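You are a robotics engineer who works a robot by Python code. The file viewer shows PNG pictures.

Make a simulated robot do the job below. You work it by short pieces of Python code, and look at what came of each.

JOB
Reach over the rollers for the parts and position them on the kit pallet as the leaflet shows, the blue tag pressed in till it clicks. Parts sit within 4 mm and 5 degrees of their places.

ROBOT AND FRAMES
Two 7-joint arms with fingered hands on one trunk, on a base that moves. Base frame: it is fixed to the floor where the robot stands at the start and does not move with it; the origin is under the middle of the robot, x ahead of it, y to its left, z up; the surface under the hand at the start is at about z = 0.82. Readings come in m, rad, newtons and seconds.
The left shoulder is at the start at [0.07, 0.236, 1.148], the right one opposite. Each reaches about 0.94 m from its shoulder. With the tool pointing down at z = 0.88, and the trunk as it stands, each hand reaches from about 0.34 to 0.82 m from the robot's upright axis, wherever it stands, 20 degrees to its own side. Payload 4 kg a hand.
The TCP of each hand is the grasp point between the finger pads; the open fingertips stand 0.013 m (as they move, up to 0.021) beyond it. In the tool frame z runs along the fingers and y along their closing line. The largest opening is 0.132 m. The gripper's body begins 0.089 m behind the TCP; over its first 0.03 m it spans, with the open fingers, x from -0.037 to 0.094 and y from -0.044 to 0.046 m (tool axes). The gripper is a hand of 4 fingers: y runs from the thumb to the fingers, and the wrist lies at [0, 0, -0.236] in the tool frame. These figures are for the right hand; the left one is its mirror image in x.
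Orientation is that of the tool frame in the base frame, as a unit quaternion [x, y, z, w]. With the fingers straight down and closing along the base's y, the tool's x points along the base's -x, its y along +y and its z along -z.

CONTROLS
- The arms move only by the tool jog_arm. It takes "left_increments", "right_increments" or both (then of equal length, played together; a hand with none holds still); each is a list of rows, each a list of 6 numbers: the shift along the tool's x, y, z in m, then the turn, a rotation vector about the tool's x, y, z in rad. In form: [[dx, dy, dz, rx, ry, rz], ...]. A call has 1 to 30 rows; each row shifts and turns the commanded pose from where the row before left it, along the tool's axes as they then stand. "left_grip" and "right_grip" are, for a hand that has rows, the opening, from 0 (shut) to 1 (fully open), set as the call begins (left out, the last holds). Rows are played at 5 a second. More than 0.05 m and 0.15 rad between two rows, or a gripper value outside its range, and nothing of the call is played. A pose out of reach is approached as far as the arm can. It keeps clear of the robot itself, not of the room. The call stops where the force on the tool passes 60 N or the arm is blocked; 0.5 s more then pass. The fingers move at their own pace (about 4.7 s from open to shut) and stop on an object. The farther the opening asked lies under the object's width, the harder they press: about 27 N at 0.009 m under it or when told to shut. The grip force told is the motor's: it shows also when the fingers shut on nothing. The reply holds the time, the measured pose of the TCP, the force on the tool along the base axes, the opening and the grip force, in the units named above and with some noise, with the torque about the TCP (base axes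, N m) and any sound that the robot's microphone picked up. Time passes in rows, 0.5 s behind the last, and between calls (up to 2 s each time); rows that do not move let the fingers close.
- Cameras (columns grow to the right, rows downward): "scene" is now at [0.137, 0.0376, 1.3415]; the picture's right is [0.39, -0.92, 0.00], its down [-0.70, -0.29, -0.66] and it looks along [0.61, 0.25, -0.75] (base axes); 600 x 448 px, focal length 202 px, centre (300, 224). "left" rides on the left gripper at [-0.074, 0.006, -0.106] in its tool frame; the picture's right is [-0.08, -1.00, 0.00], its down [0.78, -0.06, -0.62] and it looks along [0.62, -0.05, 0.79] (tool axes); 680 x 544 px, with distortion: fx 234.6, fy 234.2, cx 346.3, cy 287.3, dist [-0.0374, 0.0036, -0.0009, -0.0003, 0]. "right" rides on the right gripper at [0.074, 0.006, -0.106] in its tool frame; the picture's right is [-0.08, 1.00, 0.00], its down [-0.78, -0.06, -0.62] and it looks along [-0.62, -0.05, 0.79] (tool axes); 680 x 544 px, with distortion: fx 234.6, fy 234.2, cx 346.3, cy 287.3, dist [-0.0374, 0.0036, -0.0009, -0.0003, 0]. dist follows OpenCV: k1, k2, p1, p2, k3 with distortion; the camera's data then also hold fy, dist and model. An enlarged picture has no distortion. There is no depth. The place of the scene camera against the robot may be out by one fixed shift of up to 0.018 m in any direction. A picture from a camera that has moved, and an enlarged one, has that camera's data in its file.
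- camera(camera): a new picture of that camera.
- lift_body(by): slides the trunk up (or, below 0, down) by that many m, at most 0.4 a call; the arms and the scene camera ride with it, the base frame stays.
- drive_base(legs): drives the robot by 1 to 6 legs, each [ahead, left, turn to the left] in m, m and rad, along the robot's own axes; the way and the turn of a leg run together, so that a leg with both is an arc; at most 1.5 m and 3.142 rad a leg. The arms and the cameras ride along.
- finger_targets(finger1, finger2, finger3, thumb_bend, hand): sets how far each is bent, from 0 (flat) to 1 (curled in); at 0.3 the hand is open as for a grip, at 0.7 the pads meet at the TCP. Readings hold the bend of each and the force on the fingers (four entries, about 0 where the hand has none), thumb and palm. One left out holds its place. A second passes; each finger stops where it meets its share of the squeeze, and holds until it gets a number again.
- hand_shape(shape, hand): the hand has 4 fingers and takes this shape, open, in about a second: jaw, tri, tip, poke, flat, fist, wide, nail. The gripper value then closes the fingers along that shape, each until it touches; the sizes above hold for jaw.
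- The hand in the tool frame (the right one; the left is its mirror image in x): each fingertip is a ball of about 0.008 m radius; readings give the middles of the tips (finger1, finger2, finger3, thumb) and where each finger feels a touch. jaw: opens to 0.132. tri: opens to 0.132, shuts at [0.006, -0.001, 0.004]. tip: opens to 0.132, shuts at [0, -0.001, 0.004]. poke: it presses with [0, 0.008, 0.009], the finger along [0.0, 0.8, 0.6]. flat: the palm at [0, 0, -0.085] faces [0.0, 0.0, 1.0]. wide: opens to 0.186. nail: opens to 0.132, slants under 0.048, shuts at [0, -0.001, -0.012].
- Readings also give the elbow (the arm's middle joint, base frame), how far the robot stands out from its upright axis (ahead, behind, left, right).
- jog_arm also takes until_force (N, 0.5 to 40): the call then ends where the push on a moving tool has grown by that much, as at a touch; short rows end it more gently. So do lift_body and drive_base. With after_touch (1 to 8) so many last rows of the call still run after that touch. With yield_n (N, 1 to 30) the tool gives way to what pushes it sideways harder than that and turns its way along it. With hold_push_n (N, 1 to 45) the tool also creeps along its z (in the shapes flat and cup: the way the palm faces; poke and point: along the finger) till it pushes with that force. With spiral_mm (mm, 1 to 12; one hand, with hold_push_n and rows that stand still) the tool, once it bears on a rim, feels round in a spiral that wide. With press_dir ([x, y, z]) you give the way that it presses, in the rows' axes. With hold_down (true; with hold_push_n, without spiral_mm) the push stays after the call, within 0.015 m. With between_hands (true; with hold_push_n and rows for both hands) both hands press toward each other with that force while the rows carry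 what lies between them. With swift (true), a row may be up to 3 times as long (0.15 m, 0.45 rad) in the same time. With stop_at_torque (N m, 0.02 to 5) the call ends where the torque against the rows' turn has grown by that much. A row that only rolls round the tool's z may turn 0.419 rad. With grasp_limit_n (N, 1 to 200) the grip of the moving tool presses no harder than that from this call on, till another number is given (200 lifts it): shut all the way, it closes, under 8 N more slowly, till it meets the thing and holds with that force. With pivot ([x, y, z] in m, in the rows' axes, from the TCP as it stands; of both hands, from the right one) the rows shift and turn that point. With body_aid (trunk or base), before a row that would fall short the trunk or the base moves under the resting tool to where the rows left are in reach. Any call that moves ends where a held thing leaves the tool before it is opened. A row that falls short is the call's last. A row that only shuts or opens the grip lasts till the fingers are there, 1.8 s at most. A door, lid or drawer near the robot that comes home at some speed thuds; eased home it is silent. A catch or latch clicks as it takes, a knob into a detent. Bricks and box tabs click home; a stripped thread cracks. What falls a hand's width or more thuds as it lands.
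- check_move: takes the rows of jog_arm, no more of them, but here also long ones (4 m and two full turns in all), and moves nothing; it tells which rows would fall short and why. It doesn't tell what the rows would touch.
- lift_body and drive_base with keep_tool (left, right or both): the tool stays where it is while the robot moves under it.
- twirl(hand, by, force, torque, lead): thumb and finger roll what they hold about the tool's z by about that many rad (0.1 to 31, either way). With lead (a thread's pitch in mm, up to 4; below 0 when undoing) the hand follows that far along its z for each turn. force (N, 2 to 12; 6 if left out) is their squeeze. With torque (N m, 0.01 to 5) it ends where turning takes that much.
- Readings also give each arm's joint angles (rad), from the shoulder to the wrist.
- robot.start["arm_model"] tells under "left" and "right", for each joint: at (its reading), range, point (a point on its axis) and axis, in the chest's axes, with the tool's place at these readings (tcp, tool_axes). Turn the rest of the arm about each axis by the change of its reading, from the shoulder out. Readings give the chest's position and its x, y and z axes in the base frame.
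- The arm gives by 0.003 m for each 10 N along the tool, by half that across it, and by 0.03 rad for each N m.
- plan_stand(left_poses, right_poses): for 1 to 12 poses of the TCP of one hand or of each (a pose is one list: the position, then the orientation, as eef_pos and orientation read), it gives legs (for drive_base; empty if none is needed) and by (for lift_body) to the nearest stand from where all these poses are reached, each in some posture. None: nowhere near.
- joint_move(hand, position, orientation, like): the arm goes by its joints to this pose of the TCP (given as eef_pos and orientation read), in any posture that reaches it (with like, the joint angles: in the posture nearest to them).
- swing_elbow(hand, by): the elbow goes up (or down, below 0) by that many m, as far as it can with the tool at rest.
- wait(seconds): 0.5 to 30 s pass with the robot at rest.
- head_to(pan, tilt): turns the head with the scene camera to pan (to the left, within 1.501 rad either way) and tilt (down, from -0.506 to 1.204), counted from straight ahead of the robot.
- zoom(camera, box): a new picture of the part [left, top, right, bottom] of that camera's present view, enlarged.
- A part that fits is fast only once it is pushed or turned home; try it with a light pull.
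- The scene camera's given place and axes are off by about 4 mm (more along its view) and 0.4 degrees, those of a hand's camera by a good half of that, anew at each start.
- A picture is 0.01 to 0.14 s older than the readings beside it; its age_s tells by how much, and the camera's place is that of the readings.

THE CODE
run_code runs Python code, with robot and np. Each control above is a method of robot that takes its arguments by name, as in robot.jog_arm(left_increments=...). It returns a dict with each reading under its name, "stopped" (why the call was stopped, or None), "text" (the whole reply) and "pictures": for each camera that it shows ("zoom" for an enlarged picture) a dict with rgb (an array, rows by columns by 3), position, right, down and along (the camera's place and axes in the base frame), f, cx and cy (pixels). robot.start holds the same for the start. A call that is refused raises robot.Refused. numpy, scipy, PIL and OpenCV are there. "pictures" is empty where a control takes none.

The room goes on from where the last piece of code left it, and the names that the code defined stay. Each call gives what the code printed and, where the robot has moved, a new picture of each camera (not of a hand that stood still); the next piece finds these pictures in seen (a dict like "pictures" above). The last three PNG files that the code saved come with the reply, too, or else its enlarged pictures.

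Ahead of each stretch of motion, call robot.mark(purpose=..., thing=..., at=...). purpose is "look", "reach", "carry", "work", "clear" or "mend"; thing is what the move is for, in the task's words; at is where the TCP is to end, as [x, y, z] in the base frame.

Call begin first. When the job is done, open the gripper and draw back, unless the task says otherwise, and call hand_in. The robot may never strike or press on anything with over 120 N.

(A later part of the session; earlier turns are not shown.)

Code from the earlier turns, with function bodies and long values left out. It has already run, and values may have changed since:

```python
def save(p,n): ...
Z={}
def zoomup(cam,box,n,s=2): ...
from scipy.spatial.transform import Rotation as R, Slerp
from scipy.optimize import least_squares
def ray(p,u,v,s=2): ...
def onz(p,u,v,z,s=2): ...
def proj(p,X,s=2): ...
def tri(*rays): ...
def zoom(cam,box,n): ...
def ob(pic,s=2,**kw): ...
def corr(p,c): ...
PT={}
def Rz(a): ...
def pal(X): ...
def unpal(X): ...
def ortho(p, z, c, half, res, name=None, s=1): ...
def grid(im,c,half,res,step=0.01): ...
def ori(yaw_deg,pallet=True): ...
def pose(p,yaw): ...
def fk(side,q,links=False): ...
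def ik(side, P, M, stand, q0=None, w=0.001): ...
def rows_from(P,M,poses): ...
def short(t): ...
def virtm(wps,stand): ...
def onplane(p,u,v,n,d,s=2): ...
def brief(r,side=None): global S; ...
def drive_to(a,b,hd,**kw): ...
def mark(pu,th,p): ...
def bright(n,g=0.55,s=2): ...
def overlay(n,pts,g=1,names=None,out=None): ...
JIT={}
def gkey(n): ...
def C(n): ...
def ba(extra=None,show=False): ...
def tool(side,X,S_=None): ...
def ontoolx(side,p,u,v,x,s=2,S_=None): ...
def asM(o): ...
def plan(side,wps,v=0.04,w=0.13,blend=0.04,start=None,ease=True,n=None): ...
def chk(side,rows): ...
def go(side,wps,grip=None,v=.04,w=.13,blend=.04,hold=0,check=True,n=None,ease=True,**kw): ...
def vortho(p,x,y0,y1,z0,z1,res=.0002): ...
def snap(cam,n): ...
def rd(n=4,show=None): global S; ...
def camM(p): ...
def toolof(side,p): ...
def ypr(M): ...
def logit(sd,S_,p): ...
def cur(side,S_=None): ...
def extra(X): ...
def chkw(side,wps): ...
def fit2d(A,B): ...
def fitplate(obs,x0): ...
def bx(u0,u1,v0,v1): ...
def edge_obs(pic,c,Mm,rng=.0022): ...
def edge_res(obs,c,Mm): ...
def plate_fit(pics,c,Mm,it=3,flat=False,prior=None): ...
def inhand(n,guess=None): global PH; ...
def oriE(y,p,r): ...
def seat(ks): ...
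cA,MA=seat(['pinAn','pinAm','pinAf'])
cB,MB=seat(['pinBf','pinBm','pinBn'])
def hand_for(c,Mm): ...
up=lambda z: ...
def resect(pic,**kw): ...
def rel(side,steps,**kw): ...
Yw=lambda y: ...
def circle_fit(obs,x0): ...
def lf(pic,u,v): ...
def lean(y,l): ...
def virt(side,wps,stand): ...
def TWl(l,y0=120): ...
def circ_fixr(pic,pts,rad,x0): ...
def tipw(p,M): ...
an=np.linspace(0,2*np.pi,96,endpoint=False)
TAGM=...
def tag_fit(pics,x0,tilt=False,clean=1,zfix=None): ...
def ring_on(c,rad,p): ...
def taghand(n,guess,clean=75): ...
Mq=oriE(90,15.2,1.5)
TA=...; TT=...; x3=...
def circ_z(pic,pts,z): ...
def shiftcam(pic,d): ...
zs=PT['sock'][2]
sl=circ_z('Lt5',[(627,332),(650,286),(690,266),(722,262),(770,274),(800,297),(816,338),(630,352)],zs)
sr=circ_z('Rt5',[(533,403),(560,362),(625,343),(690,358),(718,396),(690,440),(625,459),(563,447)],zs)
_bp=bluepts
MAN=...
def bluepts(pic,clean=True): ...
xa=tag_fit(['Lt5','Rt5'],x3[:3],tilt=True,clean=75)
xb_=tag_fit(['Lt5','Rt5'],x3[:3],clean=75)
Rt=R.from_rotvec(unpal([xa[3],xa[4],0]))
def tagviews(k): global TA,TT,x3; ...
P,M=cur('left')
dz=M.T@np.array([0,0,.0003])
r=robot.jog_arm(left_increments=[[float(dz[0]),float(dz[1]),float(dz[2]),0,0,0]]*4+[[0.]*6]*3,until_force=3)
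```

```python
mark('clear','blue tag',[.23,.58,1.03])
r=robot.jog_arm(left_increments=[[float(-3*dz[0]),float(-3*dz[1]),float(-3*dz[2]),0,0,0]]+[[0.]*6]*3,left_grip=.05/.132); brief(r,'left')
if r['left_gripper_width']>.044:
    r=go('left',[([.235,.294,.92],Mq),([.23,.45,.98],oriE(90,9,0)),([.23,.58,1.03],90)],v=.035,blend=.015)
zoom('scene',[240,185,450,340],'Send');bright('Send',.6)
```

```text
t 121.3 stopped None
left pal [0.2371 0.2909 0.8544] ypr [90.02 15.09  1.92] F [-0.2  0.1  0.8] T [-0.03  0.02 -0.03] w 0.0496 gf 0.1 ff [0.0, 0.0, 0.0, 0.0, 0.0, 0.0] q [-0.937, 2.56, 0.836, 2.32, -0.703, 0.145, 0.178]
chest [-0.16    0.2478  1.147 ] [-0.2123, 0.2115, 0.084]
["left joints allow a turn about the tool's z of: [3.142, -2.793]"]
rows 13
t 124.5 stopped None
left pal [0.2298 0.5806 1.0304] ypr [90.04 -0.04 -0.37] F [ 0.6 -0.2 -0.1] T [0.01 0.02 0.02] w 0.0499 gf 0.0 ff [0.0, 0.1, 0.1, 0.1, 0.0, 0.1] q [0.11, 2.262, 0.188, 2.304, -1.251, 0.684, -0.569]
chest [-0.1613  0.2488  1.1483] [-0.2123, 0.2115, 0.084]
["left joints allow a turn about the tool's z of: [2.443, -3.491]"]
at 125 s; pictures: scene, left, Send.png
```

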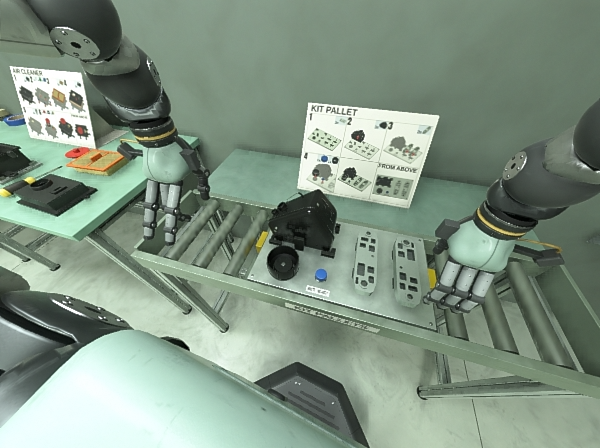

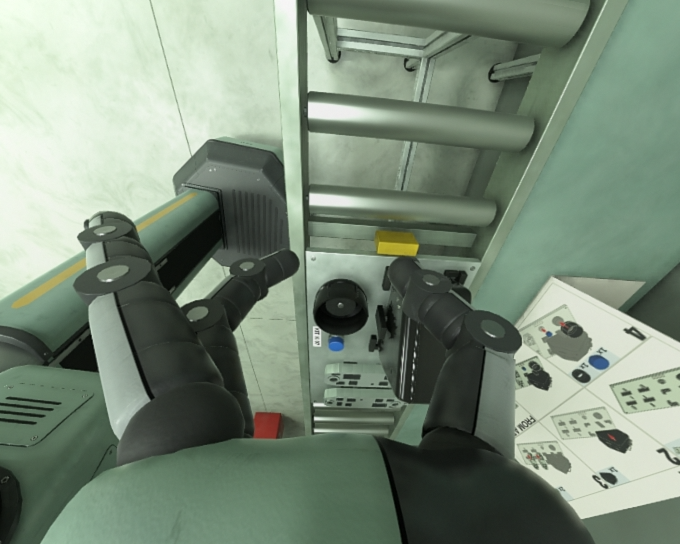

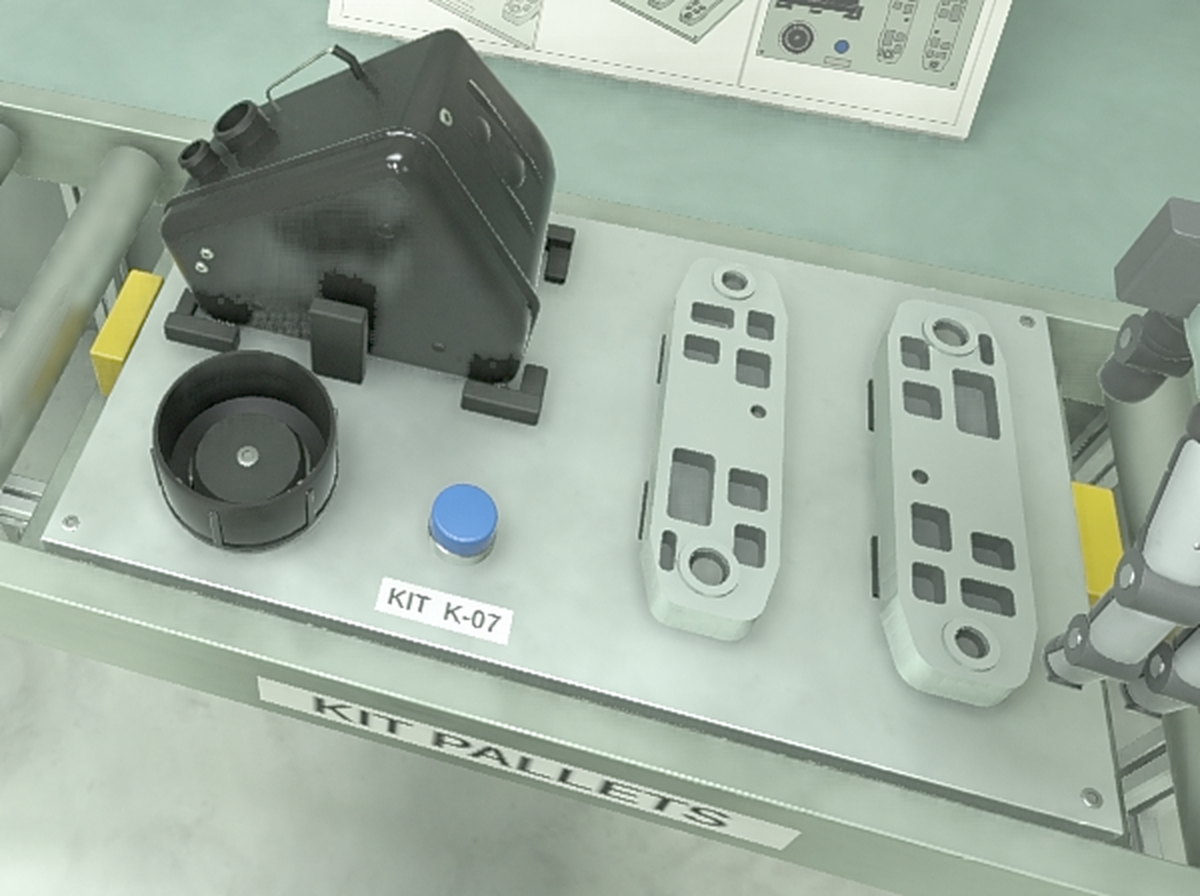

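```python
resect('Send',scrNL=(70,522),scrNR=(1092,798),scrFR=(1027,321),boss=(247,456))
plate_fit(['Send'],cA,MA);print('  want',pal(cA));plate_fit(['Send'],cB,MB);print('  want',pal(cB))
print('housing eye',pal(onz(C('Send'),446,117,.9783)),'want ~[.3565,.3346]; dimple',pal(onz(C('Send'),438,347,.8606)),'want ~[.3164,.322]; screw',pal(onz(C('Send'),207,254,.8975)),'want ~[.3148,.440]')
circ_z('Send',[(153,440),(175,385),(250,351),(310,372),(336,420),(305,485),(240,508),(180,492)],.8795);print('  want',pal(PT['boss']))
tag_fit(['Send'],PT['sock']+up(.0125),zfix=PT['sock'][2]+.0125);print('  want',pal(PT['sock']))
```

```text
resect [-0.1077 -0.0468  0.877   0.5187 -0.4823  0.1779] [0.26 0.06 0.02 0.27]
['Send'] n 90 med 0.087 plate [0.3171 0.1812 0.8587] [ 0.271  -0.0232 -0.015 ]
  want [0.3166 0.1811 0.8583]
['Send'] n 90 med 0.057 plate [0.3181 0.0757 0.8589] [-179.6573   -0.1037    0.0119]
  want [0.3176 0.0761 0.8583]
housing eye [0.3594 0.3347 0.9783] want ~[.3565,.3346]; dimple [0.319  0.3217 0.8606] want ~[.3164,.322]; screw [0.3164 0.4403 0.8975] want ~[.3148,.440]
Send [0.2386 0.395  0.8795] 0.04142881964218412 [ 0.22 -0.86  0.22  0.17  0.32 -0.47 -0.59  0.99]
  want [0.238  0.3955 0.854 ]
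tag ['Send'] [0.237  0.2905 0.8553] tilt [ 0. -0.] med 0.36384024920759866
  want [0.2366 0.2905 0.8428]
at 125 s; pictures: none, as the robot has not moved
```

```python
p=C('Lh5')
for n_,(u,v,z) in dict(front1=(566,450,.905),front2=(540,900,.97),rear1=(1052,400,.905),rear2=(1012,950,.975),small=(796,391,.917),big=(866,519,.9315)).items(): print(n_,pal(onz(p,u,v,z)))
print(pal(tri(ray(p,796,391),ray(C('Send'),192,155))[0]),'want ~[.3605,.463]',pal(tri(ray(p,866,519),ray(C('Send'),235,118))[0]),'want ~[.376,.4455]')
print('eye',pal(tri(ray(C('Sh5'),693,360),ray(C('Send'),446,117))[0]))
```

```text
front1 [0.3152 0.4289 0.905 ]
front2 [0.3184 0.3678 0.97  ]
rear1 [0.4141 0.4523 0.905 ]
rear2 [0.4138 0.3653 0.975 ]
small [0.3618 0.4615 0.917 ]
big [0.3768 0.443  0.9315]
[0.3613 0.4626 0.9176] want ~[.3605,.463] [0.3769 0.4444 0.933 ] want ~[.376,.4455]
eye [0.356  0.3342 0.9815]
at 125 s; pictures: none, as the robot has not moved
```

Request:
hand_in()

```text
Handed in.
```

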